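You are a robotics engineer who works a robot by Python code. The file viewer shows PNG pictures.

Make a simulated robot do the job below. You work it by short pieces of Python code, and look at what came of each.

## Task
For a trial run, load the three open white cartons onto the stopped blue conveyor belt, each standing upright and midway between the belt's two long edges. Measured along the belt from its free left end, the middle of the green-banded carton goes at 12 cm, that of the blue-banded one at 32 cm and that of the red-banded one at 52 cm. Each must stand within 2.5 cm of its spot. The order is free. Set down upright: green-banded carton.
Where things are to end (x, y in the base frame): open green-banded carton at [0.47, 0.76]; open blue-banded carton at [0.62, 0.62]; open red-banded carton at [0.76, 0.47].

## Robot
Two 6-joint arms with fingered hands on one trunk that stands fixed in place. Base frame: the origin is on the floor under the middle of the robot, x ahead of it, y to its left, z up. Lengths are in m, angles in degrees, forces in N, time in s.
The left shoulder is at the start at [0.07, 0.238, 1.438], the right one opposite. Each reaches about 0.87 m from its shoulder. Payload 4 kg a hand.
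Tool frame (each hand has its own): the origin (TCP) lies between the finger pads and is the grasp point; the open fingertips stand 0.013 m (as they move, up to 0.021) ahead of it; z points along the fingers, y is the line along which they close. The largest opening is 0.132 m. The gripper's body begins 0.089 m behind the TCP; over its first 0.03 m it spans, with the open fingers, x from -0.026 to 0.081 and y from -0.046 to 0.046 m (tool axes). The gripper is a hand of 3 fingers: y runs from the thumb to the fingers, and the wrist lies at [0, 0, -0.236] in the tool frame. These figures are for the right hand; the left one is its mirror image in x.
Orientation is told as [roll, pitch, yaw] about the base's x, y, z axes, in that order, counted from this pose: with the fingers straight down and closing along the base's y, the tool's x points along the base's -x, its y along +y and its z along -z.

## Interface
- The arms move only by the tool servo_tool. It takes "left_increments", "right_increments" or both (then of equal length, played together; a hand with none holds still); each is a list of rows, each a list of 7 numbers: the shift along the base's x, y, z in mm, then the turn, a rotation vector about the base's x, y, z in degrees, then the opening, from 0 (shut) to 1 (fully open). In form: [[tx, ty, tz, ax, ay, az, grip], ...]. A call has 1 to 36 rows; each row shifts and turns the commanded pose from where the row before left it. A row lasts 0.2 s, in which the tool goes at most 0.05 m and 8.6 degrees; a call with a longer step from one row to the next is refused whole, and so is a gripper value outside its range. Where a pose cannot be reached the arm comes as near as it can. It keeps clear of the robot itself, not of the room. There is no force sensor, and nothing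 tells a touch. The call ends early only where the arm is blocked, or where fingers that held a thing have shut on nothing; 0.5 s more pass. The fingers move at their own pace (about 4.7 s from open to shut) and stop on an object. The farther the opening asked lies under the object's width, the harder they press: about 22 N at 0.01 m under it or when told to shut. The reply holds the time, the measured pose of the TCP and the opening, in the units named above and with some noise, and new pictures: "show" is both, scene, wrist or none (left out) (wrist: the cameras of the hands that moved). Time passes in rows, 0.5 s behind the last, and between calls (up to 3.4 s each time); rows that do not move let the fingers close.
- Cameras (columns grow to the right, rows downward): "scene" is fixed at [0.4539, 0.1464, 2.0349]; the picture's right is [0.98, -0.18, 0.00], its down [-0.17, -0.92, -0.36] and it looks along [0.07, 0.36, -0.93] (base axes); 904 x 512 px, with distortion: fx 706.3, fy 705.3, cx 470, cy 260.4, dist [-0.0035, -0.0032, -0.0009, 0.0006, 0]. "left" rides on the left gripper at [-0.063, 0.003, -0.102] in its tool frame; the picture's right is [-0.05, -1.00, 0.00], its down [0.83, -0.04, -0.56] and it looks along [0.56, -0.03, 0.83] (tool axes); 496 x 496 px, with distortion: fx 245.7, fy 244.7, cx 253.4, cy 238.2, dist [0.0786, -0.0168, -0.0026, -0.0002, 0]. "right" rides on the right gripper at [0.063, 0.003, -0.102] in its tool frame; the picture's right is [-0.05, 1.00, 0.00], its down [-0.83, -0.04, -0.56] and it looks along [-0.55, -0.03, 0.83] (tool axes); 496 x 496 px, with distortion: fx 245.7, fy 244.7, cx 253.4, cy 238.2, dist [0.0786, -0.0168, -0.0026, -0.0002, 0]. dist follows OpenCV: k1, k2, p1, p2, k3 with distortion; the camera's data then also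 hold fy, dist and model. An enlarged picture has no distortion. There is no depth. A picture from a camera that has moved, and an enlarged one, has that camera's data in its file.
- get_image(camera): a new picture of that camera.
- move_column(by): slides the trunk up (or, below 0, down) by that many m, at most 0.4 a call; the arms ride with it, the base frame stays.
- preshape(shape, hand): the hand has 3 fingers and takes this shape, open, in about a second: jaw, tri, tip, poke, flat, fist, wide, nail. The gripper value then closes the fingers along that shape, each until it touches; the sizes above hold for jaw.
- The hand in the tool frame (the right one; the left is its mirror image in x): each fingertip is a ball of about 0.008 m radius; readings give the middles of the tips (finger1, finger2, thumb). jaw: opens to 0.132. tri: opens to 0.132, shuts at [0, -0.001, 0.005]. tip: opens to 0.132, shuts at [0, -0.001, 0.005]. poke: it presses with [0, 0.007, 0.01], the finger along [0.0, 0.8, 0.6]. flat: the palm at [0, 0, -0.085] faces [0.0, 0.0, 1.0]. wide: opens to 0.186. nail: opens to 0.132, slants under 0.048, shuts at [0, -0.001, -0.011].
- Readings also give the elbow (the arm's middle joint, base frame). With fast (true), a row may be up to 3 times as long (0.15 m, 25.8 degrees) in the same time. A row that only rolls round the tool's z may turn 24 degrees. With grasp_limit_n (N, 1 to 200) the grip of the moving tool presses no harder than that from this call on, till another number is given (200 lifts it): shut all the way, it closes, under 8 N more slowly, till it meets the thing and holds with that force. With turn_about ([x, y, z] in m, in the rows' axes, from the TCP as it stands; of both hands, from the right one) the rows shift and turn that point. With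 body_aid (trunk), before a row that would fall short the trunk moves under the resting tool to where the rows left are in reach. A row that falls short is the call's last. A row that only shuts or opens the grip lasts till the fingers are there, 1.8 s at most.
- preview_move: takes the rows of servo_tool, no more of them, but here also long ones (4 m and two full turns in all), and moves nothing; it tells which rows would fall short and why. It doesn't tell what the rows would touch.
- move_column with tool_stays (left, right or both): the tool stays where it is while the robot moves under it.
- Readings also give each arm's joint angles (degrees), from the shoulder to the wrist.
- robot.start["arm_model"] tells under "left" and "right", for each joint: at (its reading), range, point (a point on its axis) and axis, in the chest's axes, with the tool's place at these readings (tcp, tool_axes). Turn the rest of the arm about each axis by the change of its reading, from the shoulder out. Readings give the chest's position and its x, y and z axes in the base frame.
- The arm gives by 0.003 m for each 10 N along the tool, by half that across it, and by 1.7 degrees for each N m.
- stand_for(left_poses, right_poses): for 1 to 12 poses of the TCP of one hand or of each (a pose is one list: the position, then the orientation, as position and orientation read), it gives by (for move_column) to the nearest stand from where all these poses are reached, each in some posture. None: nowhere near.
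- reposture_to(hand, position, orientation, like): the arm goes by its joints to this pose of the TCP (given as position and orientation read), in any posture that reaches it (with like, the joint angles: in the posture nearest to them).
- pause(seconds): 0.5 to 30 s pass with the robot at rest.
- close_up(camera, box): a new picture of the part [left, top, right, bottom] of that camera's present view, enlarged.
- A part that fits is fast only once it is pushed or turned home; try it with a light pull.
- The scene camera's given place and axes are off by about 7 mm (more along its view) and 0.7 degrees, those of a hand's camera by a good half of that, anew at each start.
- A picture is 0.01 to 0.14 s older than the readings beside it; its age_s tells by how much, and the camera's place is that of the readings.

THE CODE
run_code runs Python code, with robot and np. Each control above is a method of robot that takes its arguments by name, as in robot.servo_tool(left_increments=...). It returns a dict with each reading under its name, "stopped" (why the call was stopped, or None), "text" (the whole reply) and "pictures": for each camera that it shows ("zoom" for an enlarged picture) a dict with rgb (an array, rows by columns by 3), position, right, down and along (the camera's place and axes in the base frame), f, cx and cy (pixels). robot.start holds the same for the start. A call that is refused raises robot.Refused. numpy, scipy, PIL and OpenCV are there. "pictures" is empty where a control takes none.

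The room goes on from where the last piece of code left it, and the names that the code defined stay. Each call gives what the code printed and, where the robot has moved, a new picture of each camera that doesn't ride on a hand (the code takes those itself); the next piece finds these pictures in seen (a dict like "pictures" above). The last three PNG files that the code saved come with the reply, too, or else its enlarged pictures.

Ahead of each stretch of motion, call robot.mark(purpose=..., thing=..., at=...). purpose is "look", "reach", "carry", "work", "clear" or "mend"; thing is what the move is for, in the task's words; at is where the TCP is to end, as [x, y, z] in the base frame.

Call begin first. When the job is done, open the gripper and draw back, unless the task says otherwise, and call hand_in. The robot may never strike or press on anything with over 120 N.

Request:
begin()

```text
The code runs in /workdir/runs/start0.
time_s: 0.0
left_position: [0.6575, 0.2363, 1.1584]
left_orientation: [0.0, 0.0, 0.0]
left_width: 0.132
left_shape: jaw
left_fingertips: [[-0.0114, 0.0749, 0.0051], [0.0128, 0.0744, 0.0051], [0.0001, -0.0748, 0.0042]]
left_joint angles: [56.8, 0.0, 0.0, 59.0, 0.0, -115.7, 90.1]
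left_elbow: [0.3543, 0.2401, 1.2875]
right_position: [0.6581, -0.2378, 1.1601]
right_orientation: [0.0, 0.2, -0.1]
right_width: 0.1318
right_shape: jaw
right_fingertips: [[0.0117, 0.0741, 0.0047], [-0.0112, 0.0736, 0.005], [0.0003, -0.0747, 0.0037]]
right_joint angles: [56.9, 0.0, 0.0, 59.0, 0.0, -115.8, -90.0]
right_elbow: [0.3575, -0.2387, 1.2884]
trunk travel left (down, up): [-0.884, 0.056]
chest position: [0.0058, 0.0011, 1.4378]
chest axes: [[1.0, 0.0, -0.0039], [0.0, 1.0, 0.0], [0.0039, 0.0, 1.0]]
at 0 s; pictures: scene
```

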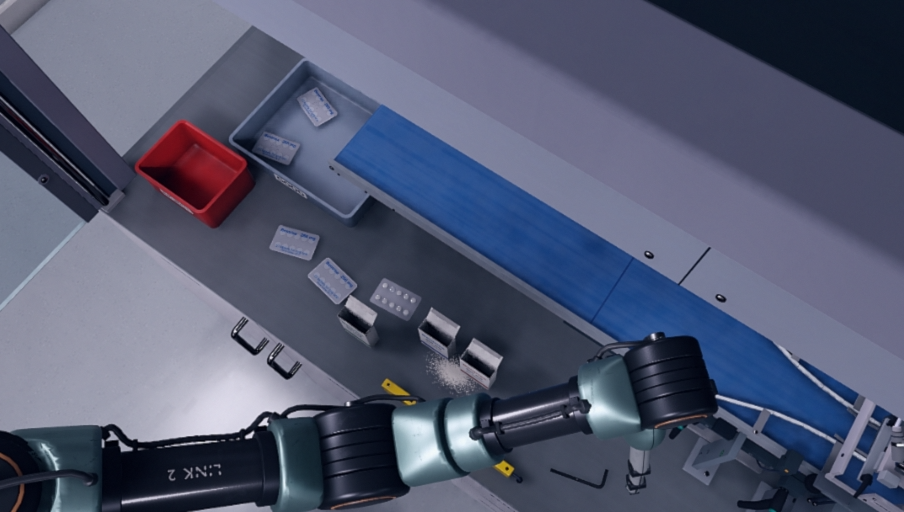

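```python
from PIL import Image
import json
def save(p, name):
    Image.fromarray(p['rgb']).save(name)
r = robot.close_up(camera='scene', box=[320,270,530,410])
z = r['pictures']['zoom']; save(z,'z1.png'); Z1=z
print({k:v for k,v in z.items() if k!='rgb'}, z['rgb'].shape)
r = robot.get_image(camera='left'); L0=r['pictures']['left']; save(L0,'l.png')
print({k:v for k,v in L0.items() if k!='rgb'})
r = robot.get_image(camera='right'); R0=r['pictures']['right']; save(R0,'r.png')
print(r['text'])
print(robot.start['arm_model'])
print(robot.start.keys())
S0=robot.start['pictures']['scene']
print({k:v for k,v in S0.items() if k!='rgb'})
```

```text
{'position': array([0.4539, 0.1464, 2.0349]), 'right': array([ 0.9835, -0.1812,  0.    ]), 'down': array([-0.1688, -0.9161, -0.3637]), 'along': array([ 0.0659,  0.3577, -0.9315]), 'f': 2581.0, 'cx': 616.7, 'cy': -35.2, 'age_s': 0.103} (513, 904, 3)
{'position': array([0.72  , 0.2405, 1.2605]), 'right': array([ 5.380e-02, -9.986e-01,  9.000e-04]), 'down': array([-0.831 , -0.0442,  0.5545]), 'along': array([-0.5537, -0.0306, -0.8322]), 'f': 245.7, 'cx': 253.4, 'cy': 238.2, 'fy': 244.7, 'dist': array([ 0.0786, -0.0168, -0.0026, -0.0002,  0.    ]), 'model': 'radial', 'age_s': 0.115}
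taken
{'left': {'at': [56.82, 0.02, 0.0, 59.02, 0.04, -115.67, 90.09], 'range': [[-66.0, 170.0], [-23.0, 147.0], [0.0, 0.0], [2.0, 144.0], [-164.0, 164.0], [-115.0, 115.0], [-172.0, 172.0]], 'point': [[0.0644, 0.1678, 0.0007], [0.0644, 0.2376, 0.0007], [0.1451, 0.2377, -0.0516], [0.3497, 0.2377, -0.1486], [0.4535, 0.2378, -0.1311], [0.6462, 0.2378, -0.0368], [0.6466, 0.2378, -0.0918]], 'axis': [[0.0, -1.0, 0.0], [0.544, 0.0, 0.8391], [0.0, 0.0, 0.0], [0.0003, -1.0, -0.0002], [-0.8983, -0.0002, -0.4394], [0.0, -1.0, 0.0004], [-0.0069, 0.0004, 1.0]], 'slides': [False, False, False, False, False, False, False], 'tcp': [0.6478, 0.2377, -0.2732], 'tool_axes': [[-1.0, -0.0015, -0.0069], [-0.0015, 1.0, -0.0004], [0.0069, -0.0004, -1.0]]}, 'right': {'at': [56.92, 0.01, 0.0, 59.02, 0.0, -115.78, -89.99], 'range': [[-66.0, 170.0], [-23.0, 147.0], [0.0, 0.0], [2.0, 144.0], [-164.0, 164.0], [-115.0, 115.0], [-172.0, 172.0]], 'point': [[0.0644, -0.1679, 0.0007], [0.0644, -0.2377, 0.0007], [0.1452, -0.2377, -0.0515], [0.3499, -0.2377, -0.1481], [0.4537, -0.2377, -0.1305], [0.6463, -0.2378, -0.0359], [0.6466, -0.2378, -0.0909]], 'axis': [[0.0, -1.0, 0.0], [-0.5426, 0.0, -0.84], [0.0, 0.0, 0.0], [-0.0001, -1.0, 0.0], [0.8976, -0.0001, 0.4408], [-0.0001, -1.0, 0.0], [0.0066, 0.0, -1.0]], 'slides': [False, False, False, False, False, False, False], 'tcp': [0.6478, -0.2378, -0.2722], 'tool_axes': [[-1.0, 0.0002, -0.0066], [0.0002, 1.0, 0.0], [0.0066, 0.0, -1.0]]}}
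dict_keys(['stopped', 'text', 'time_s', 'left_position', 'left_orientation', 'left_width', 'left_shape', 'left_fingertips', 'left_joint angles', 'left_elbow', 'right_position', 'right_orientation', 'right_width', 'right_shape', 'right_fingertips', 'right_joint angles', 'right_elbow', 'trunk travel left (down, up)', 'chest position', 'chest axes', 'pictures', 'arm_model'])
{'position': array([0.4539, 0.1464, 2.0349]), 'right': array([ 0.9835, -0.1812,  0.    ]), 'down': array([-0.1688, -0.9161, -0.3637]), 'along': array([ 0.0659,  0.3577, -0.9315]), 'f': 706.3, 'cx': 470.0, 'cy': 260.4, 'fy': 705.3, 'dist': array([-0.0035, -0.0032, -0.0009,  0.0006,  0.    ]), 'model': 'radial', 'age_s': 0.103}
at 0 s; pictures: z1.png, l.png, r.png
```

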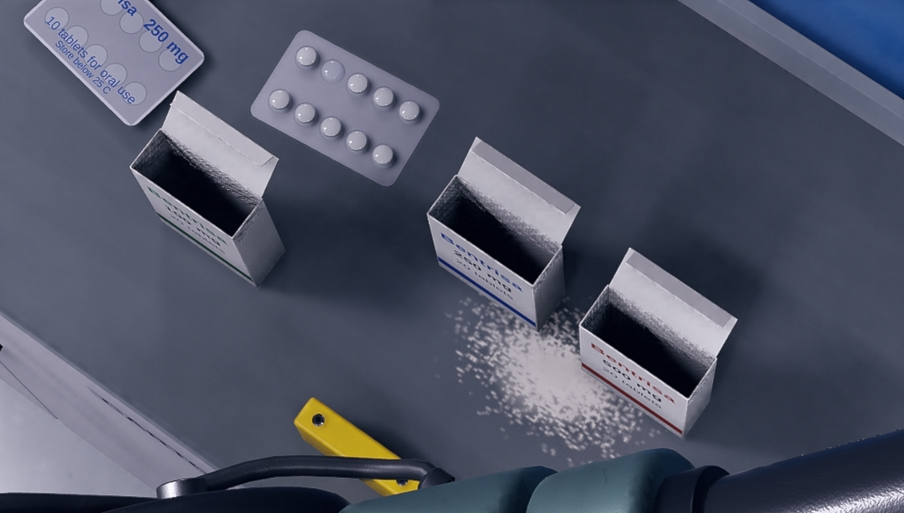

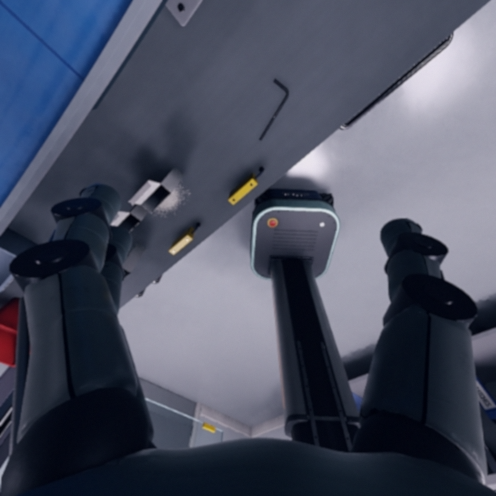

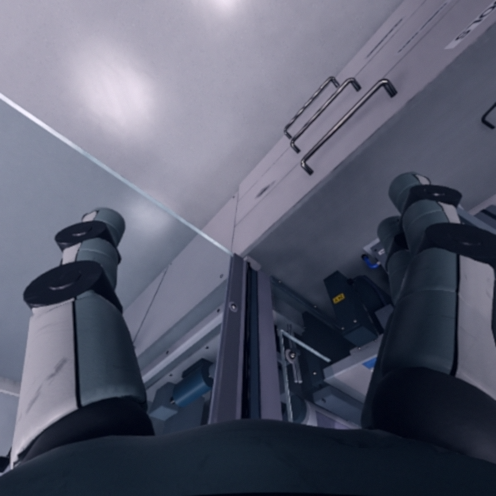

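```python
r = robot.close_up(camera='left', box=[90,140,220,270]); ZL=r['pictures']['zoom']; save(ZL,'zl.png')
print({k:v for k,v in ZL.items() if k!='rgb'}, ZL['rgb'].shape)
r = robot.close_up(camera='left', box=[150,40,330,270]); ZL2=r['pictures']['zoom']; save(ZL2,'zl2.png')
print({k:v for k,v in ZL2.items() if k!='rgb'}, ZL2['rgb'].shape)
r = robot.close_up(camera='scene', box=[470,400,670,512]); Z2=r['pictures']['zoom']; save(Z2,'z2.png')
print({k:v for k,v in Z2.items() if k!='rgb'}, Z2['rgb'].shape)
```

```text
{'position': array([0.72  , 0.2405, 1.2605]), 'right': array([ 5.380e-02, -9.986e-01,  9.000e-04]), 'down': array([-0.831 , -0.0442,  0.5545]), 'along': array([-0.5537, -0.0306, -0.8322]), 'f': 945.7, 'cx': 616.2, 'cy': 373.3, 'age_s': 0.115} (496, 496, 3)
{'position': array([0.72  , 0.2405, 1.2605]), 'right': array([ 5.380e-02, -9.986e-01,  9.000e-04]), 'down': array([-0.831 , -0.0442,  0.5545]), 'along': array([-0.5537, -0.0306, -0.8322]), 'f': 549.0, 'cx': 277.0, 'cy': 424.6, 'age_s': 0.115} (496, 496, 3)
{'position': array([0.4539, 0.1464, 2.0349]), 'right': array([ 0.9835, -0.1812,  0.    ]), 'down': array([-0.1688, -0.9161, -0.3637]), 'along': array([ 0.0659,  0.3577, -0.9315]), 'f': 3188.4, 'cx': 0.3, 'cy': -629.0, 'age_s': 0.103} (513, 904, 3)
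at 0 s; pictures: zl.png, zl2.png, z2.png
```

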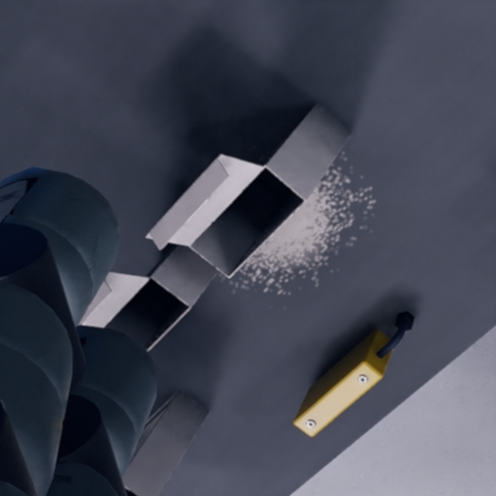

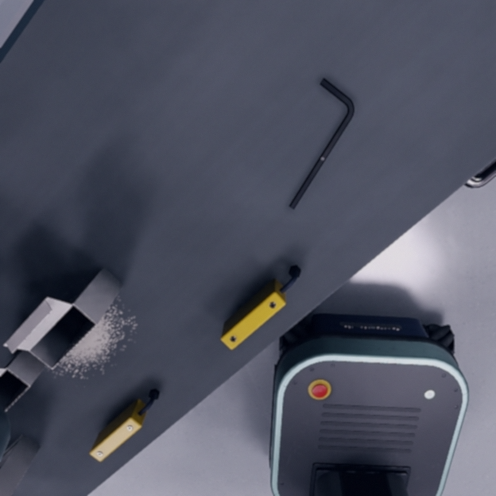

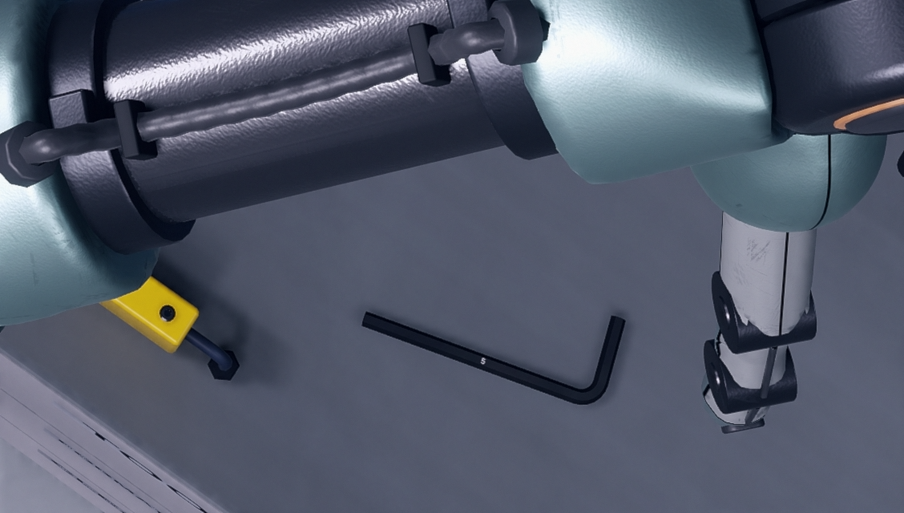

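```python
import cv2
def ray(p,uv):
    u,v=uv
    if 'dist' in p:
        K=np.array([[p['f'],0,p['cx']],[0,p['fy'],p['cy']],[0,0,1]])
        x,y=cv2.undistortPoints(np.array([[[u,v]]],float),K,np.array(p['dist']))[0,0]
    else:
        x=(u-p['cx'])/p['f']; y=(v-p['cy'])/p['f']
    d=x*np.array(p['right'])+y*np.array(p['down'])+np.array(p['along'])
    return np.array(p['position']), d/np.linalg.norm(d)
def tri(*obs):
    A=np.zeros((3,3));b=np.zeros(3);rs=[ray(p,uv) for p,uv in obs]
    for o,d in rs:
        M=np.eye(3)-np.outer(d,d);A+=M;b+=M@o
    X=np.linalg.solve(A,b)
    return X,[float(np.linalg.norm(np.cross(X-o,d))) for o,d in rs]
def onz(p,uv,z):
    o,d=ray(p,uv); return o+d*(z-o[2])/d[2]
def proj(p,X):
    X=np.atleast_2d(X)-np.array(p['position'])
    c=np.stack([X@p['right'],X@p['down'],X@p['along']],1)
    if 'dist' in p:
        K=np.array([[p['f'],0,p['cx']],[0,p['fy'],p['cy']],[0,0,1]])
        return cv2.projectPoints(c,np.zeros(3),np.zeros(3),K,np.array(p['dist']))[0][:,0]
    return np.stack([p['f']*c[:,0]/c[:,2]+p['cx'],p['f']*c[:,1]/c[:,2]+p['cy']],1)
np.set_printoptions(precision=4,suppress=True)
for n,a,b in [('tFL',(580,325),(229,277)),('tFR',(687,399),(303,200)),('tBR',(716,359),(265,167)),('tBL',(609,285),(190,246)),('bFR',(683,437),(350,131)),('bBR',(711,398),(316,104)),('tipR',(737,319),(221,155)),('tipL',(631,248),(146,237)),('crR',(728,333),(229,174))]:
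    print(n,*tri((Z1,a),(ZL,b)))
for n,a,b in [('hex1',(364,318),(292,207)),('hex2',(619,317),(323,81)),('5',(483,361),(323,158)),('screw',(167,313),(273,304))]:
    print(n,*tri((Z2,a),(ZL2,b)))
print(tri((Z1,(318,420)),(ZL,(311,424))))
for i,b in enumerate([[325,285,400,355],[405,300,515,395],[310,90,490,230]]):
    r = robot.close_up(camera='scene', box=b); globals()['ZS%d'%i]=r['pictures']['zoom']; save(r['pictures']['zoom'],'zs%d.png'%i)
```

```text
tFL [0.4873 0.4261 0.8381] [0.0036173351955635417, 0.003617335195563488]
tFR [0.5307 0.383  0.8377] [0.0029746286078282083, 0.0029746286078281858]
tBR [0.5473 0.3985 0.8392] [0.003357360368703717, 0.003357360368703516]
tBL [0.504  0.4424 0.8383] [0.00384757464587901, 0.0038475746458789028]
bFR [0.5313 0.3831 0.7427] [0.0034187885863909066, 0.0034187885863907743]
bBR [0.5482 0.3984 0.7495] [0.003584248775382558, 0.003584248775382452]
tipR [0.559  0.4114 0.8558] [0.0036754432832569973, 0.0036754432832569205]
tipL [0.5165 0.4539 0.8554] [0.0037266695468973687, 0.0037266695468972707]
crR [0.5533 0.4049 0.864 ] [0.002549124971460491, 0.00254912497146064]
hex1 [0.6122 0.2237 0.7553] [0.002723917336085737, 0.0027239173360856434]
hex2 [0.7068 0.2063 0.7684] [0.002203917762326227, 0.0022039177623262695]
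5 [0.653  0.2003 0.7602] [0.002173126856175548, 0.0021731268561755107]
screw [0.5354 0.2366 0.7881] [0.0029183450392567677, 0.0029183450392567777]
(array([0.3557, 0.4154, 0.7853]), [0.003501709037549739, 0.003501709037549582])
at 0 s; pictures: zs0.png, zs1.png, zs2.png
```

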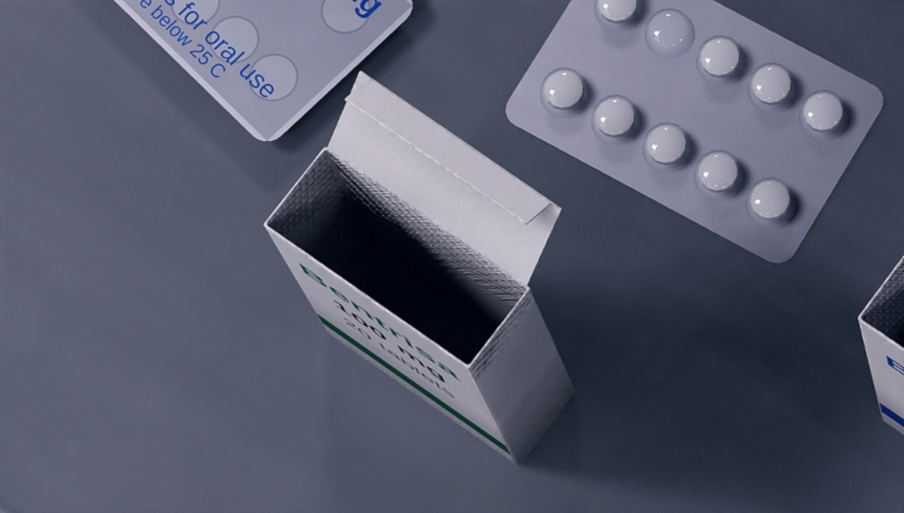

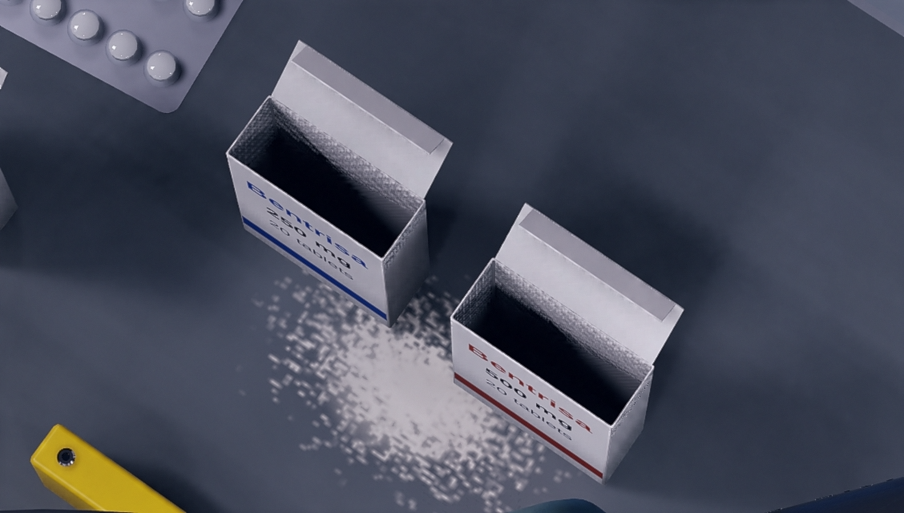

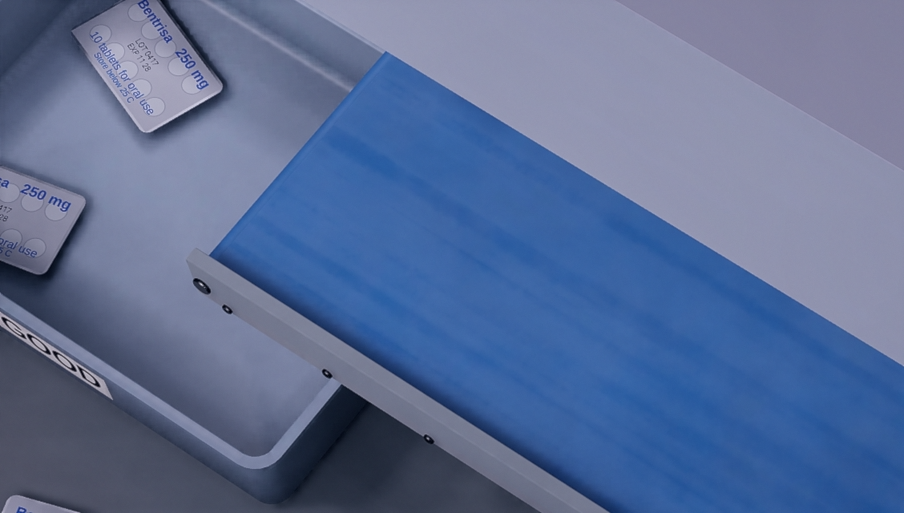

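```python
r = robot.close_up(camera='left', box=[0,0,230,230]); ZL3=r['pictures']['zoom']; save(ZL3,'zl3.png')
r = robot.close_up(camera='scene', box=[540,220,790,360]); ZS3=r['pictures']['zoom']; save(ZS3,'zs3.png')
r = robot.close_up(camera='scene', box=[640,340,904,512]); ZS4=r['pictures']['zoom']; save(ZS4,'zs4.png')
```

```text
at 0 s; pictures: zl3.png, zs3.png, zs4.png
```

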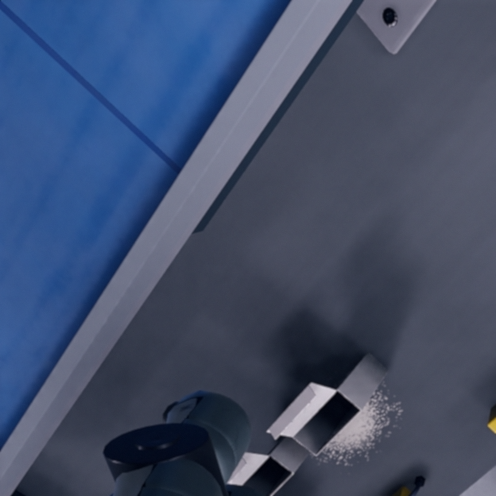

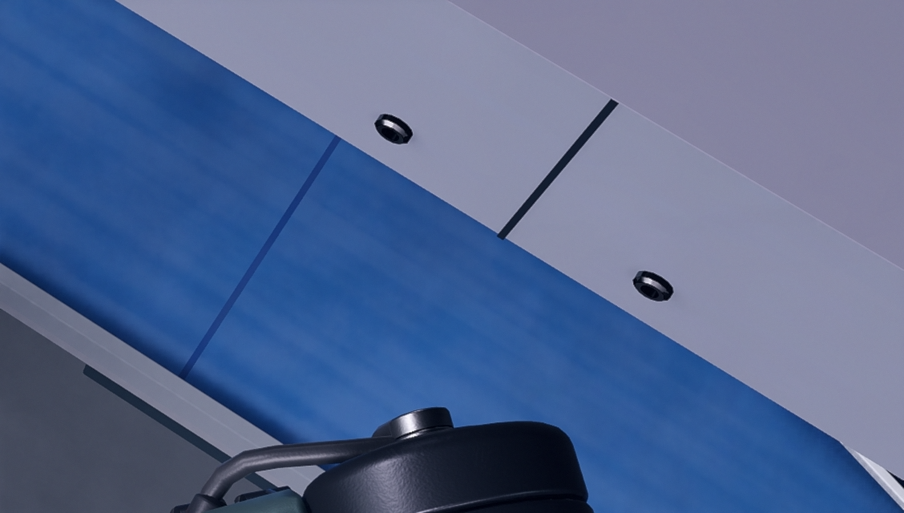

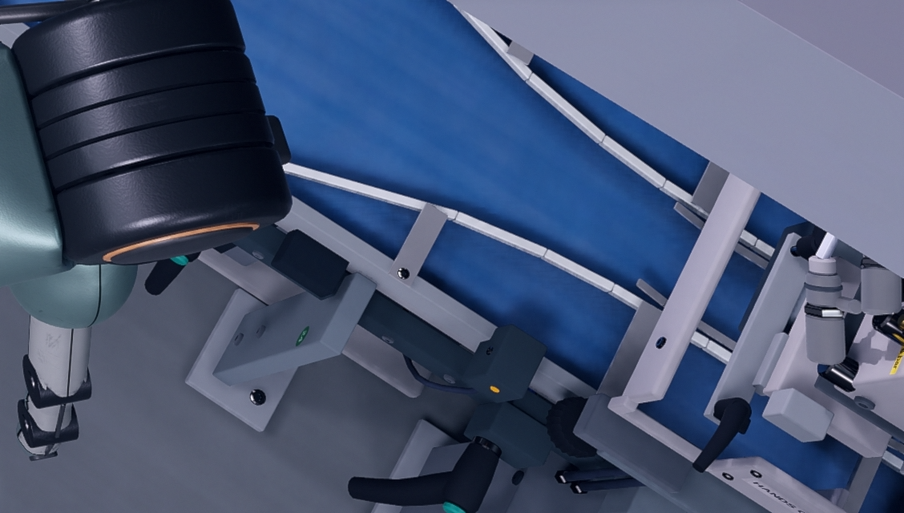

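```python
U=np.array([1,-1,0])/2**.5; N=np.array([1,1,0])/2**.5; Zv=np.array([0,0,1.])
def unz(X): X=np.array(X); return np.array([X@U,X@N,X[2]])
def xyz(u,n,z): return u*U+n*N+z*Zv
X,e=tri((ZS3,(183,377)),(ZL3,(179,170))); print('seam',X,unz(X),e)
X,e=tri((ZS3,(83,373)),(ZL3,(203,231))); print('plate',X,unz(X),e)
X,e=tri((ZS4,(257,397)),(ZL3,(390,16))); print('screw',X,unz(X),e)
X,e=tri((ZS4,(262,432)),(ZL3,(394,54))); print('corner',X,unz(X),e)
for z in [0.85,0.87,0.89,0.91,0.93]:
    print(z,'seam scene',unz(onz(ZS3,(183,377),z)),unz(onz(ZS3,(337,138),z)),'left',unz(onz(ZL3,(179,170),z)),unz(onz(ZL3,(0,5),z)))
for z in [0.88,0.95,1.0,1.05,1.1,1.2,1.3]:
    print(z,'lower edge',unz(onz(ZS3,(501,238),z)),unz(onz(S0,(213,0),z)),'upper',unz(onz(ZS3,(615,101),z)))
r = robot.close_up(camera='right', box=[230,220,460,450]); ZR=r['pictures']['zoom']; save(ZR,'zr.png')
r = robot.close_up(camera='scene', box=[0,0,452,256]); ZS5=r['pictures']['zoom']; save(ZS5,'zs5.png')
r = robot.close_up(camera='scene', box=[452,0,904,256]); ZS6=r['pictures']['zoom']; save(ZS6,'zs6.png')
```

```text
seam [0.7003 0.4223 0.938 ] [0.1965 0.7938 0.938 ] [0.0035242862935787062, 0.0035242862935789166]
plate [0.666  0.4444 0.8904] [0.1567 0.7851 0.8904] [0.0036759172078555087, 0.0036759172078552494]
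screw [0.6757 0.1796 1.4349] [0.3508 0.6048 1.4349] [0.03114122161522904, 0.0311412216152291]
corner [0.6808 0.1762 1.4246] [0.3568 0.606  1.4246] [0.03737476819305642, 0.0373747681930564]
0.85 seam scene [0.1949 0.8275 0.85  ] [0.1943 0.9773 0.85  ] left [0.1583 0.8203 0.85  ] [0.1577 0.9249 0.85  ]
0.87 seam scene [0.1952 0.8207 0.87  ] [0.1947 0.968  0.87  ] left [0.1671 0.8135 0.87  ] [0.1665 0.9129 0.87  ]
0.89 seam scene [0.1956 0.8139 0.89  ] [0.1951 0.9587 0.89  ] left [0.1759 0.8066 0.89  ] [0.1754 0.9009 0.89  ]
0.91 seam scene [0.196 0.807 0.91 ] [0.1955 0.9493 0.91  ] left [0.1847 0.7997 0.91  ] [0.1842 0.889  0.91  ]
0.93 seam scene [0.1964 0.8002 0.93  ] [0.1959 0.94   0.93  ] left [0.1935 0.7928 0.93  ] [0.193 0.877 0.93 ]
0.88 lower edge [0.2853 0.963  0.88  ] [-0.799   0.9694  0.88  ] upper [0.2972 1.0574 0.88  ]
0.95 lower edge [0.2812 0.9304 0.95  ] [-0.7373  0.9364  0.95  ] upper [0.2924 1.0191 0.95  ]
1.0 lower edge [0.2782 0.9071 1.    ] [-0.6933  0.9128  1.    ] upper [0.2889 0.9917 1.    ]
1.05 lower edge [0.2753 0.8837 1.05  ] [-0.6493  0.8892  1.05  ] upper [0.2855 0.9643 1.05  ]
1.1 lower edge [0.2723 0.8604 1.1   ] [-0.6053  0.8656  1.1   ] upper [0.282  0.9369 1.1   ]
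1.2 lower edge [0.2665 0.8138 1.2   ] [-0.5173  0.8184  1.2   ] upper [0.2751 0.8821 1.2   ]
1.3 lower edge [0.2606 0.7672 1.3   ] [-0.4293  0.7712  1.3   ] upper [0.2682 0.8272 1.3   ]
at 0 s; pictures: zr.png, zs5.png, zs6.png
```

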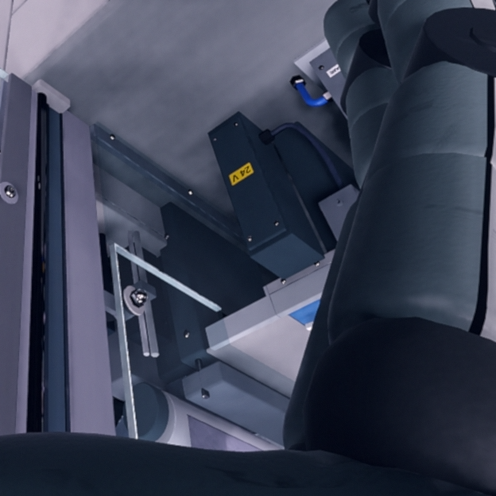

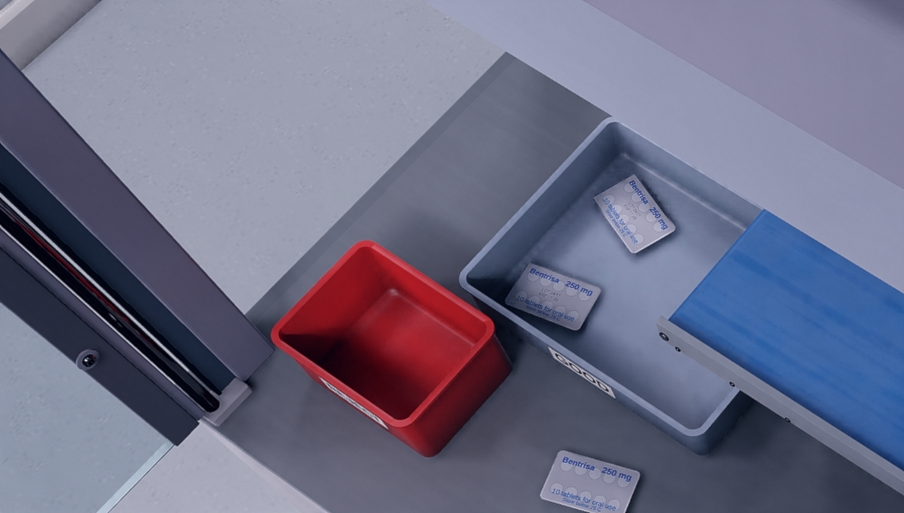

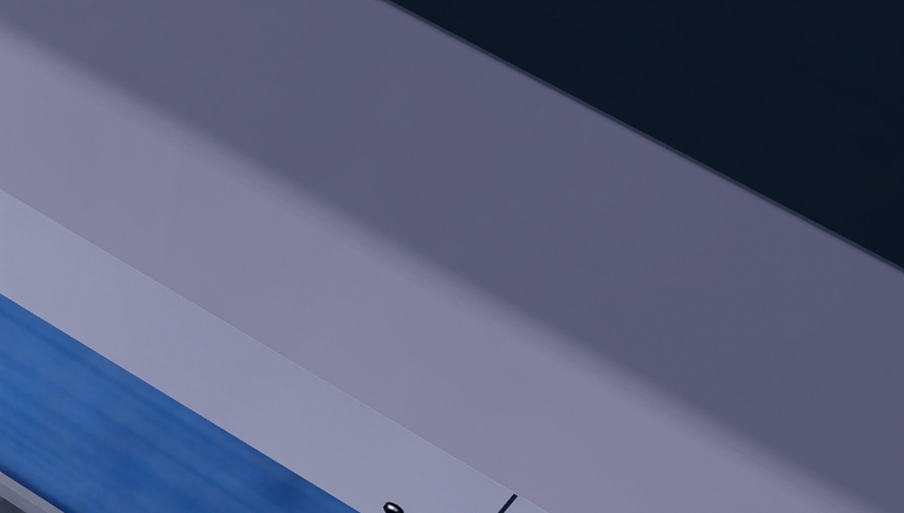

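```python
tops={'green':(ZS0,[(264,224),(471,368),(529,289),(326,148)],(518,463)),
      'blue':(ZS1,[(227,153),(382,260),(426,201),(270,96)],(390,326)),
      'red':(ZS1,[(451,318),(611,427),(654,367),(494,258)],(604,483))}
for k,(p,c,b) in tops.items():
    P=np.array([unz(onz(p,uv,0.838)) for uv in c])
    d=(P[1]-P[0]+P[2]-P[3])/2; w=(P[3]-P[0]+P[2]-P[1])/2
    print(k,P.mean(0),'len',np.linalg.norm(d),'w',np.linalg.norm(w),'ang',np.degrees(np.arctan2(d[1],d[0])));print(P)
    print(' bottom',[unz(onz(p,b,z)) for z in (0.74,0.75)])
print('belt end',unz(onz(ZS2,(210,257),0.935)),unz(onz(ZS2,(387,52),0.935)))
for t in ([0.47,0.76,0],[0.62,0.62,0],[0.76,0.47,0]): print(unz(t))
print('table front',unz(onz(S0,(105,212),0.75)),unz(onz(Z1,(0,313),0.75)),unz(onz(Z2,(0,350),0.75)))
print('yellow',unz([0.3557,0.4154,0.785]),unz([0.5354,0.2366,0.788]))
from scipy.spatial.transform import Rotation as Rot
from scipy.optimize import least_squares
AM=robot.start['arm_model']['left']
def fk(q,chest=np.array([0.0058,0.0011,1.4378]),full=False):
    R=np.eye(3);t=np.zeros(3);pts=[]
    for i in range(7):
        a=np.array(AM['axis'][i]);p=np.array(AM['point'][i])
        pts.append(R@p+t+chest)
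        if np.linalg.norm(a)<.5: continue
        Ri=Rot.from_rotvec(a/np.linalg.norm(a)*np.radians(q[i]-AM['at'][i])).as_matrix()
        t=t+R@(p-Ri@p);R=R@Ri
    P=R@np.array(AM['tcp'])+t+chest; Rt=R@np.array(AM['tool_axes']).T
    return (P,Rt,pts) if full else (P,Rt)
R00=np.diag([-1.,1,-1])
def Rof(rpy): return Rot.from_euler('xyz',rpy,degrees=True).as_matrix()@R00
def rpyof(R): return Rot.from_matrix(R@R00.T).as_euler('xyz',degrees=True)
idx=[0,1,3,4,5,6]
def ik(P,R,q0,cz=1.4378):
    ch=np.array([0.0058,0.0011,cz])
    def f(x):
        q=np.zeros(7);q[idx]=x;p,r=fk(q,ch)
        return np.r_[(p-P)*5,Rot.from_matrix(r@R.T).as_rotvec()]
    lo=np.array(AM['range'])[idx,0];hi=np.array(AM['range'])[idx,1]
    s=least_squares(f,np.clip(np.array(q0,float)[idx],lo+.1,hi-.1),bounds=(lo,hi))
    q=np.zeros(7);q[idx]=s.x
    return q,np.linalg.norm(s.fun)
q0=np.array(AM['at'])
np.set_printoptions(precision=3,linewidth=160)
for tilt in (50,60):
  for cz in (1.44,1.3,1.2):
    print('tilt',tilt,'cz',cz)
    R=Rof([0,-tilt,45])
    for nm,P in [('g',xyz(-.16,.62,.81)),('b',xyz(-.02,.657,.81)),('r',xyz(.074,.657,.81)),('rup',xyz(.074,.68,1.03)),('gup',xyz(-.16,.68,1.03)),('G',xyz(-.205,.872,1.0)),('B',xyz(0,.872,1.0)),('R',xyz(.2,.872,1.0))]:
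        q,e=ik(P,R,[20,20,0,90,0,-50,90],cz)
        print('  ',nm,q.round(0),round(e,3),'elbow',unz(fk(q,np.array([0.0058,0.0011,cz]),True)[2][3]))
```

```text
green [-0.1504  0.6013  0.838 ] len 0.06266119376596992 w 0.023531252806725304 ang -0.14820445247814454
[[-0.182   0.5896  0.838 ]
 [-0.1189  0.5895  0.838 ]
 [-0.1194  0.613   0.838 ]
 [-0.1816  0.6132  0.838 ]]
 bottom [array([-0.1211,  0.59  ,  0.74  ]), array([-0.1185,  0.5887,  0.75  ])]
blue [-0.0186  0.664   0.838 ] len 0.062247658584136084 w 0.023835116653464283 ang -0.24170081232707927
[[-0.0498  0.6523  0.838 ]
 [ 0.0123  0.6518  0.838 ]
 [ 0.0128  0.6759  0.838 ]
 [-0.0496  0.6759  0.838 ]]
 bottom [array([0.0113, 0.6529, 0.74  ]), array([0.0129, 0.6511, 0.75  ])]
red [0.0726 0.6607 0.838 ] len 0.06204491451705001 w 0.02388239732749758 ang -0.19891146702664317
[[0.0415 0.6488 0.838 ]
 [0.1034 0.6487 0.838 ]
 [0.1039 0.6725 0.838 ]
 [0.0417 0.6728 0.838 ]]
 bottom [array([0.1028, 0.6498, 0.74  ]), array([0.1037, 0.648 , 0.75  ])]
belt end [-0.3329  0.7985  0.935 ] [-0.3328  0.94    0.935 ]
[-0.2051  0.8697  0.    ]
[-0.      0.8768  0.    ]
[0.2051 0.8697 0.    ]
table front [-0.7307  0.5071  0.75  ] [-0.2174  0.5037  0.75  ] [0.163  0.5032 0.75  ]
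yellow [-0.0422  0.5453  0.785 ] [0.2113 0.5459 0.788 ]
tilt 50 cz 1.44
   g [-27.  29.   0.  82. -27. -33. 172.] 0.104 elbow [-0.299  0.257  1.177]
   b [ -9.  14.   0.  71. -42. -36. 170.] 0.0 elbow [-0.186  0.264  1.129]
   r [  3.   5.   0.  62. -51. -38. 170.] 0.0 elbow [-0.107  0.272  1.123]
   rup [ -2.  14.   0. 107. -23. -71. 140.] 0.0 elbow [-0.157  0.289  1.129]
   gup [-31.  57.   0. 113.  -4. -70. 172.] 0.246 elbow [-0.354  0.365  1.277]
   G [ -8.  58.   0.  68.  22. -30. 144.] 0.0 elbow [-0.307  0.414  1.268]
   B [ 18.  32.   0.  66.  -4. -48. 137.] 0.0 elbow [-0.157  0.418  1.191]
   R [ 57.  10.   0.  11. -44. -35. 158.] 0.001 elbow [0.042 0.456 1.295]
tilt 50 cz 1.3
   g [-37.  43.   0. 111. -18. -60. 172.] 0.17 elbow [-0.357  0.29   1.096]
   b [-18.  24.   0. 104. -21. -58. 156.] 0.0 elbow [-0.255  0.27   1.013]
   r [ -5.   8.   0.  97. -32. -59. 147.] 0.0 elbow [-0.15   0.253  0.982]
   rup [  8.  20.   0. 122. -15. -95. 132.] 0.0 elbow [-0.145  0.35   1.008]
   gup [-19.  70.   0. 126.  10. -97. 172.] 0.428 elbow [-0.337  0.427  1.189]
   G [-27.  90.   0.  82.  38. -36. 167.] 0.112 elbow [-0.327  0.464  1.287]
   B [ 20.  41.   0.  85.   7. -68. 133.] 0.0 elbow [-0.191  0.447  1.085]
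   R [ 46.  12.   0.  56. -23. -64. 132.] 0.0 elbow [0.01  0.442 1.107]
tilt 50 cz 1.2
   g [-37.  50.   0. 125. -16. -81. 172.] 0.296 elbow [-0.364  0.322  1.019]
   b [-19.  38.   0. 121. -10. -74. 157.] 0.0 elbow [-0.295  0.319  0.951]
   r [ -4.  12.   0. 113. -25. -75. 138.] 0.0 elbow [-0.157  0.273  0.886]
   rup [  22.   23.    0.  126.  -11. -111.  125.] 0.0 elbow [-0.108  0.406  0.94 ]
   gup [  -2.   84.    0.  128.   35. -107.  172.] 0.484 elbow [-0.324  0.465  1.167]
   G [ -6.  90.   0.  82.  54. -56. 143.] 0.222 elbow [-0.325  0.466  1.198]
   B [ 28.  46.   0.  91.  13. -81. 129.] 0.0 elbow [-0.19   0.475  1.019]
   R [ 53.  13.   0.  64. -21. -76. 125.] 0.0 elbow [0.019 0.458 1.036]
tilt 60 cz 1.44
   g [-26.  27.   0.  82. -34. -36. 172.] 0.252 elbow [-0.29   0.251  1.17 ]
   b [ -9.  14.   0.  72. -48. -35. 172.] 0.139 elbow [-0.186  0.259  1.128]
   r [  1.   5.   0.  64. -57. -37. 172.] 0.134 elbow [-0.113  0.264  1.122]
   rup [ -5.  10.   0. 105. -37. -61. 147.] 0.0 elbow [-0.156  0.258  1.123]
   gup [-31.  48.   0. 113. -21. -69. 172.] 0.261 elbow [-0.348  0.329  1.243]
   G [-11.  55.   0.  69.  -7. -25. 168.] 0.0 elbow [-0.308  0.399  1.253]
   B [ 14.  29.   0.  66. -20. -40. 150.] 0.0 elbow [-0.16   0.4    1.178]
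   R [ 49.   8.   0.  20. -60. -34. 172.] 0.006 elbow [0.031 0.436 1.257]
tilt 60 cz 1.3
   g [-36.  35.   0. 109. -31. -59. 172.] 0.223 elbow [-0.342  0.258  1.072]
   b [-20.  19.   0. 101. -40. -50. 165.] 0.0 elbow [-0.244  0.242  1.005]
   r [ -7.   5.   0.  93. -49. -50. 158.] 0.0 elbow [-0.146  0.23   0.98 ]
   rup [  3.  15.   0. 123. -27. -83. 133.] 0.0 elbow [-0.146  0.309  0.993]
   gup [-25.  61.   0. 128. -12. -95. 172.] 0.409 elbow [-0.345  0.391  1.149]
   G [-21.  80.   0.  84.  18. -40. 172.] 0.151 elbow [-0.337  0.448  1.24 ]
   B [ 14.  40.   0.  88.  -4. -60. 141.] 0.0 elbow [-0.202  0.428  1.071]
   R [ 41.  11.   0.  60. -33. -57. 139.] 0.0 elbow [0.002 0.422 1.083]
tilt 60 cz 1.2
   g [-39.  43.   0. 125. -30. -76. 172.] 0.282 elbow [-0.36   0.284  0.998]
   b [-22.  30.   0. 119. -27. -66. 160.] 0.0 elbow [-0.285  0.278  0.931]
   r [ -8.   7.   0. 111. -38. -63. 143.] 0.0 elbow [-0.155  0.238  0.881]
   rup [ 15.  18.   0. 129. -23. -99. 124.] 0.0 elbow [-0.112  0.368  0.916]
   gup [ -10.   75.    0.  134.    9. -110.  172.] 0.488 elbow [-0.327  0.448  1.112]
   G [-14.  90.   0.  88.  31. -53. 167.] 0.282 elbow [-0.325  0.466  1.193]
   B [ 20.  47.   0.  96.   5. -72. 137.] 0.0 elbow [-0.21   0.458  1.006]
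   R [ 46.  12.   0.  69. -28. -68. 129.] 0.0 elbow [0.011 0.439 1.006]
at 0 s; pictures: none, as the robot has not moved
```

```python
from scipy.spatial.transform import Slerp
from scipy.interpolate import CubicSpline
def Rg(tilt):
    s,c=np.sin(np.radians(tilt)),np.cos(np.radians(tilt))
    return np.stack([s*Zv+c*N,U,s*N-c*Zv],1)
RG=Rg(52); print(rpyof(RG))
for cz in (1.44,1.36,1.33):
    print('cz',cz)
    for nm,P in [('gpre',xyz(-.15,.55,.87)),('g',xyz(-.15,.60,.81)),('b',xyz(-.02,.657,.81)),('rpre',xyz(.074,.6,.87)),('r',xyz(.074,.657,.81)),('rup',xyz(.074,.68,1.03)),('gup',xyz(-.16,.70,1.03)),('G',xyz(-.208,.872,1.0)),('B',xyz(0,.872,1.0)),('R',xyz(.2,.872,1.0))]:
        q,e=ik(P,RG,[20,20,0,90,0,-50,0],cz)
        print('  ',nm,q.round(0),round(e,3),'elbow',unz(fk(q,np.array([0.0058,0.0011,cz]),True)[2][3]))
last=robot.start
def cur(): return np.array(last['left_position']),Rof(last['left_orientation'])
def bez(C,t):
    C=[np.array(c,float) for c in C]
    while len(C)>1: C=[(1-t)*a+t*b for a,b in zip(C[:-1],C[1:])]
    return C[0]
def prof(n,ramp=3,ramp2=None):
    ramp2=ramp2 or ramp
    v=np.array([min(1,(i+1)/(ramp+1),(n-i)/(ramp2+1)) for i in range(n)]);return np.cumsum(v)/v.sum()
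def path(ctrl,R1,g0,g1,n,ramp=2,ramp2=None,start=None):
    P0,R0=start or cur()
    C=[P0]+list(ctrl);ts=np.linspace(0,1,400);pts=np.array([bez(C,t) for t in ts])
    L=np.r_[0,np.cumsum(np.linalg.norm(np.diff(pts,axis=0),axis=1))]
    rv=Rot.from_matrix(R1@R0.T).as_rotvec() if R1 is not None else np.zeros(3)
    rows=[];poses=[];pp=P0;sp=0
    for s in prof(n,ramp,ramp2):
        p=np.array([np.interp(s*L[-1],L,pts[:,k]) for k in range(3)])
        rows.append([*map(float,(p-pp)*1000),*map(float,np.degrees(rv)*(s-sp)),float(g0+(g1-g0)*min(1,s*1.2))])
        poses.append((p,Rot.from_rotvec(rv*s).as_matrix()@R0));pp=p;sp=s
    return rows,poses
def showik(poses,cz=None):
    q=np.array(last['left_joint angles']);cz=cz or last['chest position'][2]
    for p,R in poses:
        q,e=ik(p,R,q,cz);print(unz(p),q.round(0),round(e,3))
rows,poses=path([xyz(.085,.575,1.04)],RG,1,0.6,20)
showik(poses)
print(robot.preview_move(left_increments=rows)['text'])
```

```text
[   0.   52. -135.]
cz 1.44
   gpre [-42.  25.   0. 101. -45. -41.   7.] 0.0 elbow [-0.338  0.194  1.206]
   g [-29.  23.   0.  81. -50. -32.  12.] 0.0 elbow [-0.291  0.227  1.169]
   b [ -9.  14.   0.  70. -47. -35.  -5.] 0.0 elbow [-0.184  0.261  1.128]
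   rpre [-10.   0.   0.  86. -50. -47. -19.] 0.0 elbow [-0.137  0.202  1.12 ]
   r [  3.   5.   0.  60. -56. -37.  -5.] 0.0 elbow [-0.105  0.27   1.123]
   rup [ -2.  13.   0. 107. -26. -69. -39.] 0.0 elbow [-0.157  0.282  1.127]
   gup [-56.  90.   0. 112.  -8. -59.  41.] 0.054 elbow [-0.334  0.457  1.416]
   G [-10.  58.   0.  68.  17. -28. -32.] 0.0 elbow [-0.31   0.411  1.267]
   B [ 17.  31.   0.  66.  -7. -46. -41.] 0.0 elbow [-0.158  0.414  1.188]
   R [ 54.  10.   0.  16. -45. -36. -21.] 0.0 elbow [0.037 0.449 1.279]
cz 1.36
   gpre [-52.  40.   0. 119. -35. -55.   9.] 0.0 elbow [-0.388  0.239  1.184]
   g [-39.  33.   0. 101. -35. -43.   5.] 0.0 elbow [-0.347  0.241  1.134]
   b [-15.  18.   0.  91. -32. -47. -18.] 0.0 elbow [-0.227  0.254  1.059]
   rpre [-13.   0.   0. 103. -42. -57. -32.] 0.0 elbow [-0.149  0.19   1.041]
   r [ -4.   6.   0.  83. -41. -48. -23.] 0.0 elbow [-0.137  0.25   1.041]
   rup [  2.  16.   0. 117. -21. -82. -44.] 0.0 elbow [-0.155  0.311  1.054]
   gup [-46.  90.   0. 120.   2. -75.  29.] 0.257 elbow [-0.331  0.46   1.339]
   G [-28.  81.   0.  81.  22. -30.  -7.] 0.0 elbow [-0.341  0.443  1.3  ]
   B [ 17.  37.   0.  79.   0. -58. -44.] 0.0 elbow [-0.183  0.428  1.124]
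   R [ 44.  11.   0.  48. -29. -54. -41.] 0.0 elbow [0.009 0.433 1.158]
cz 1.33
   gpre [-56.  49.   0. 125. -31. -61.  15.] 0.0 elbow [-0.402  0.276  1.187]
   g [-43.  39.   0. 108. -31. -48.   6.] 0.0 elbow [-0.366  0.257  1.127]
   b [-17.  21.   0.  98. -28. -51. -21.] 0.0 elbow [-0.24   0.257  1.035]
   rpre [-13.   0.   0. 109. -39. -61. -36.] 0.0 elbow [-0.15   0.19   1.011]
   r [ -5.   7.   0.  90. -38. -53. -28.] 0.0 elbow [-0.144  0.248  1.011]
   rup [  4.  18.   0. 120. -19. -87. -46.] 0.0 elbow [-0.151  0.326  1.029]
   gup [-40.  90.   0. 122.   7. -80.  24.] 0.318 elbow [-0.33   0.461  1.311]
   G [-34.  90.   0.  83.  24. -31.   3.] 0.057 elbow [-0.328  0.463  1.314]
   B [ 17.  39.   0.  83.   3. -63. -44.] 0.0 elbow [-0.189  0.435  1.103]
   R [ 44.  11.   0.  53. -27. -59. -44.] 0.0 elbow [0.008 0.434 1.128]
[0.294 0.631 1.156] [  57.   -1.    0.   57.   -2. -115.   88.] 0.0
[0.286 0.629 1.152] [  56.   -1.    0.   58.   -5. -115.   82.] 0.015
[0.274 0.626 1.145] [  54.   -2.    0.   59.   -9. -115.   74.] 0.041
[0.262 0.623 1.139] [  52.   -3.    0.   62.  -15. -115.   66.] 0.06
[0.251 0.619 1.132] [  48.   -5.    0.   66.  -20. -115.   57.] 0.067
[0.239 0.616 1.126] [  44.   -6.    0.   72.  -26. -115.   48.] 0.059
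[0.227 0.613 1.119] [  41.   -7.    0.   76.  -31. -115.   39.] 0.036
[0.215 0.61  1.112] [  37.   -8.    0.   80.  -35. -115.   30.] 0.002
[0.203 0.607 1.106] [  33.  -10.    0.   84.  -39. -113.   22.] 0.0
[0.191 0.604 1.099] [  29.  -11.    0.   89.  -43. -109.   13.] 0.0
[0.18  0.6   1.093] [  25.  -12.    0.   93.  -47. -106.    5.] 0.0
[0.168 0.597 1.086] [  20.  -13.    0.   97.  -49. -101.   -3.] 0.0
[0.156 0.594 1.079] [ 15. -14.   0. 101. -51. -97. -10.] 0.0
[0.144 0.591 1.073] [ 10. -15.   0. 105. -52. -91. -17.] 0.0
[0.132 0.588 1.066] [  5. -15.   0. 109. -52. -86. -24.] 0.0
[0.12  0.585 1.06 ] [  0. -14.   0. 112. -51. -81. -30.] 0.0
[0.109 0.581 1.053] [ -4. -13.   0. 116. -49. -76. -36.] 0.0
[0.097 0.578 1.047] [ -9. -11.   0. 118. -46. -71. -42.] 0.0
[0.089 0.576 1.042] [-12.  -9.   0. 120. -43. -68. -45.] 0.0
[0.085 0.575 1.04 ] [-14.  -7.   0. 121. -42. -67. -47.] 0.0
left hand would fall short: row 2, 3, 4, 5, 6, 7, 8, 9, 10, 11, 19, 20 (row 2: joint 5 at its end (1 is at the shoulder); short by 0.01 m and 5.0 degrees; another posture of the arm reaches the last pose; with body_aid the robot looks for a place from which the rows are in reach)
left fingertips at the last pose, as now bent (base frame): [[0.514, 0.293, 1.029], [0.525, 0.303, 1.048], [0.413, 0.403, 1.039]]
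at 0 s; pictures: scene
```

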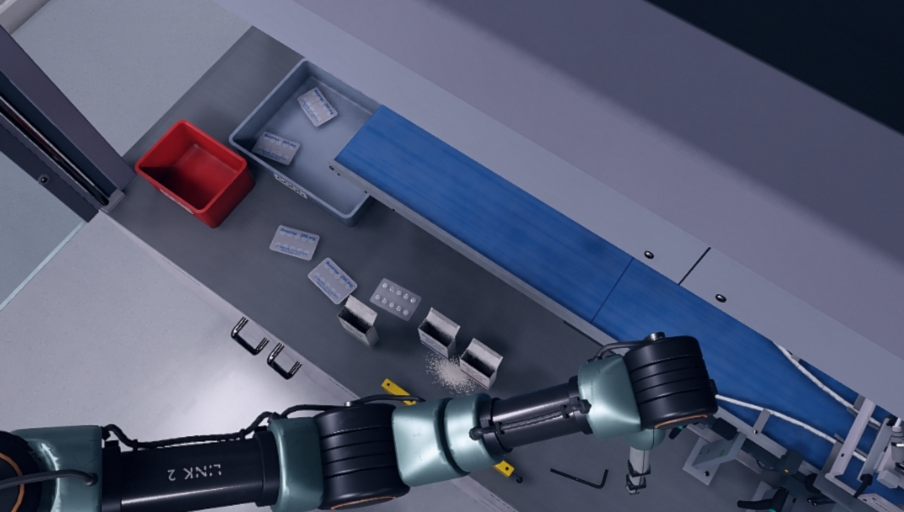

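```python
def rows_from(poses,grips,start=None):
    pp,Rp=start or cur();rows=[]
    for (p,R),g in zip(poses,grips):
        rows.append([*map(float,(p-pp)*1000),*map(float,Rot.from_matrix(R@Rp.T).as_rotvec(degrees=True)),float(g)]);pp,Rp=p,R
    return rows
P0,Rs=cur()
def first(n=22):
    poses=[];gr=[]
    for s in prof(n,2):
        p=bez([P0,xyz(.20,.60,1.05),xyz(.073,.605,0.98)],s)
        tl=52*(1-(1-s)**1.5)
        R=Rot.from_rotvec(U*np.radians(tl)).as_matrix()@Rof([0,0,-135*s])
        poses.append((p,R));gr.append(1-0.42*min(1,s*1.2))
    return rows_from(poses,gr),poses
rows,poses=first()
print(np.linalg.norm(np.array(rows)[:,3:6],axis=1).max())
showik(poses)
r2,p2=path([xyz(.073,.6,.88),xyz(.073,.614,.849)],None,.58,.58,6,start=poses[-1])
r3,p3=path([xyz(.073,.661,.812)],None,.58,.58,4,start=p2[-1])
print(robot.preview_move(left_increments=rows+r2+r3)['text'])
o=list(map(float,rpyof(RG)))
print(robot.stand_for(left_poses=[[*map(float,xyz(*p)),*o] for p in [(.073,.661,.812),(.073,.614,.849),(.2,.872,1.0),(.2,.872,1.03),(-.15,.6,.81),(-.208,.872,1.0),(-.208,.872,1.03)]])['text'])
```

```text
7.721050260612509
[0.295 0.631 1.155] [  56.   -1.    0.   59.   -1. -114.   88.] 0.0
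[0.288 0.629 1.148] [  52.   -1.    0.   65.   -4. -114.   82.] 0.0
[0.278 0.626 1.137] [  47.   -2.    0.   71.   -7. -114.   75.] 0.0
[0.268 0.623 1.127] [  43.   -3.    0.   77.  -11. -112.   67.] 0.0
[0.258 0.621 1.117] [  38.   -4.    0.   83.  -15. -110.   59.] 0.0
[0.247 0.618 1.107] [  34.   -4.    0.   87.  -18. -108.   51.] 0.0
[0.237 0.616 1.097] [  30.   -5.    0.   91.  -21. -105.   43.] 0.0
[0.226 0.614 1.087] [  26.   -6.    0.   95.  -24. -102.   36.] 0.0
[0.215 0.612 1.078] [ 22.  -7.   0.  98. -26. -99.  28.] 0.0
[0.204 0.611 1.069] [ 18.  -7.   0. 100. -28. -95.  22.] 0.0
[0.193 0.609 1.06 ] [ 15.  -7.   0. 102. -30. -91.  15.] 0.0
[0.181 0.608 1.051] [ 11.  -8.   0. 104. -32. -87.   9.] 0.0
[0.17  0.607 1.042] [  8.  -8.   0. 106. -34. -84.   3.] 0.0
[0.158 0.606 1.034] [  4.  -7.   0. 107. -35. -80.  -3.] 0.0
[0.147 0.605 1.025] [  1.  -7.   0. 108. -36. -76.  -8.] 0.0
[0.135 0.605 1.017] [ -1.  -6.   0. 108. -37. -73. -13.] 0.0
[0.123 0.604 1.01 ] [ -4.  -5.   0. 109. -38. -70. -18.] 0.0
[0.11  0.604 1.002] [ -7.  -4.   0. 109. -38. -67. -23.] 0.0
[0.098 0.604 0.994] [ -9.  -2.   0. 109. -39. -65. -27.] 0.0
[0.086 0.605 0.987] [-11.  -1.   0. 109. -39. -63. -32.] 0.0
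[0.077 0.605 0.982] [-12.   1.   0. 109. -39. -62. -35.] 0.0
[0.073 0.605 0.98 ] [-13.   1.   0. 109. -38. -61. -36.] 0.0
every row is in reach
left fingertips at the last pose, as now bent (base frame): [[0.566, 0.362, 0.801], [0.577, 0.373, 0.82], [0.466, 0.472, 0.811]]
by: None
at 0 s; pictures: scene
```

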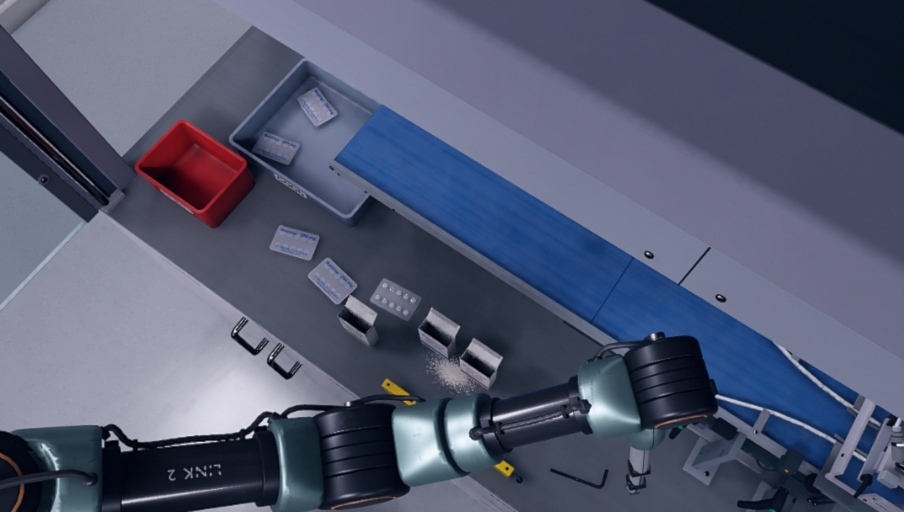

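```python
for p in [(.073,.661,.812),(.073,.614,.849),(.2,.872,1.0),(.2,.872,1.03),(-.019,.664,.81),(0,.872,1.0),(-.15,.6,.81),(-.15,.56,.85),(-.208,.872,1.0),(-.208,.872,1.03)]:
    print(p,robot.stand_for(left_poses=[[*map(float,xyz(*p)),*o]])['text'])
def prev(pts):
    ps=[poses[7],poses[14],poses[-1]]+[(xyz(*p[:3]),Rg(p[3]) if len(p)>3 else RG) for p in pts]
    print(robot.preview_move(left_increments=rows_from(ps,[.58]*len(ps)))['text'])
prev([(.073,.661,.812),(.09,.69,1.02),(.2,.872,1.03),(.2,.872,1.0),(.17,.79,1.05),(-.019,.61,.9),(-.019,.664,.81),(-.019,.69,1.02),(0,.872,1.03),(0,.872,1.0),(0,.79,1.05),(-.08,.6,.95),(-.15,.56,.85),(-.15,.6,.81),(-.15,.64,.9),(-.15,.71,1.02),(-.18,.8,1.03),(-.208,.872,1.03),(-.208,.872,1.0),(-.208,.81,1.05)])
```

```text
(0.073, 0.661, 0.812) by: -0.1
(0.073, 0.614, 0.849) by: -0.1
(0.2, 0.872, 1.0) by: -0.3
(0.2, 0.872, 1.03) by: -0.2
(-0.019, 0.664, 0.81) by: -0.1
(0, 0.872, 1.0) by: -0.2
(-0.15, 0.6, 0.81) by: -0.1
(-0.15, 0.56, 0.85) by: 0.0
(-0.208, 0.872, 1.0) by: -0.5
(-0.208, 0.872, 1.03) by: 0.0
left hand would fall short: row 19, 23 (row 19: the arm can't take that pose from this posture; short by 0.006 m and 0.0 degrees; the last pose is in reach with the trunk moved by 0.05 m; with body_aid the robot looks for a place from which the rows are in reach)
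left fingertips at the last pose, as now bent (base frame): [[0.473, 0.667, 1.039], [0.484, 0.677, 1.058], [0.372, 0.777, 1.049]]
at 0 s; pictures: scene
```

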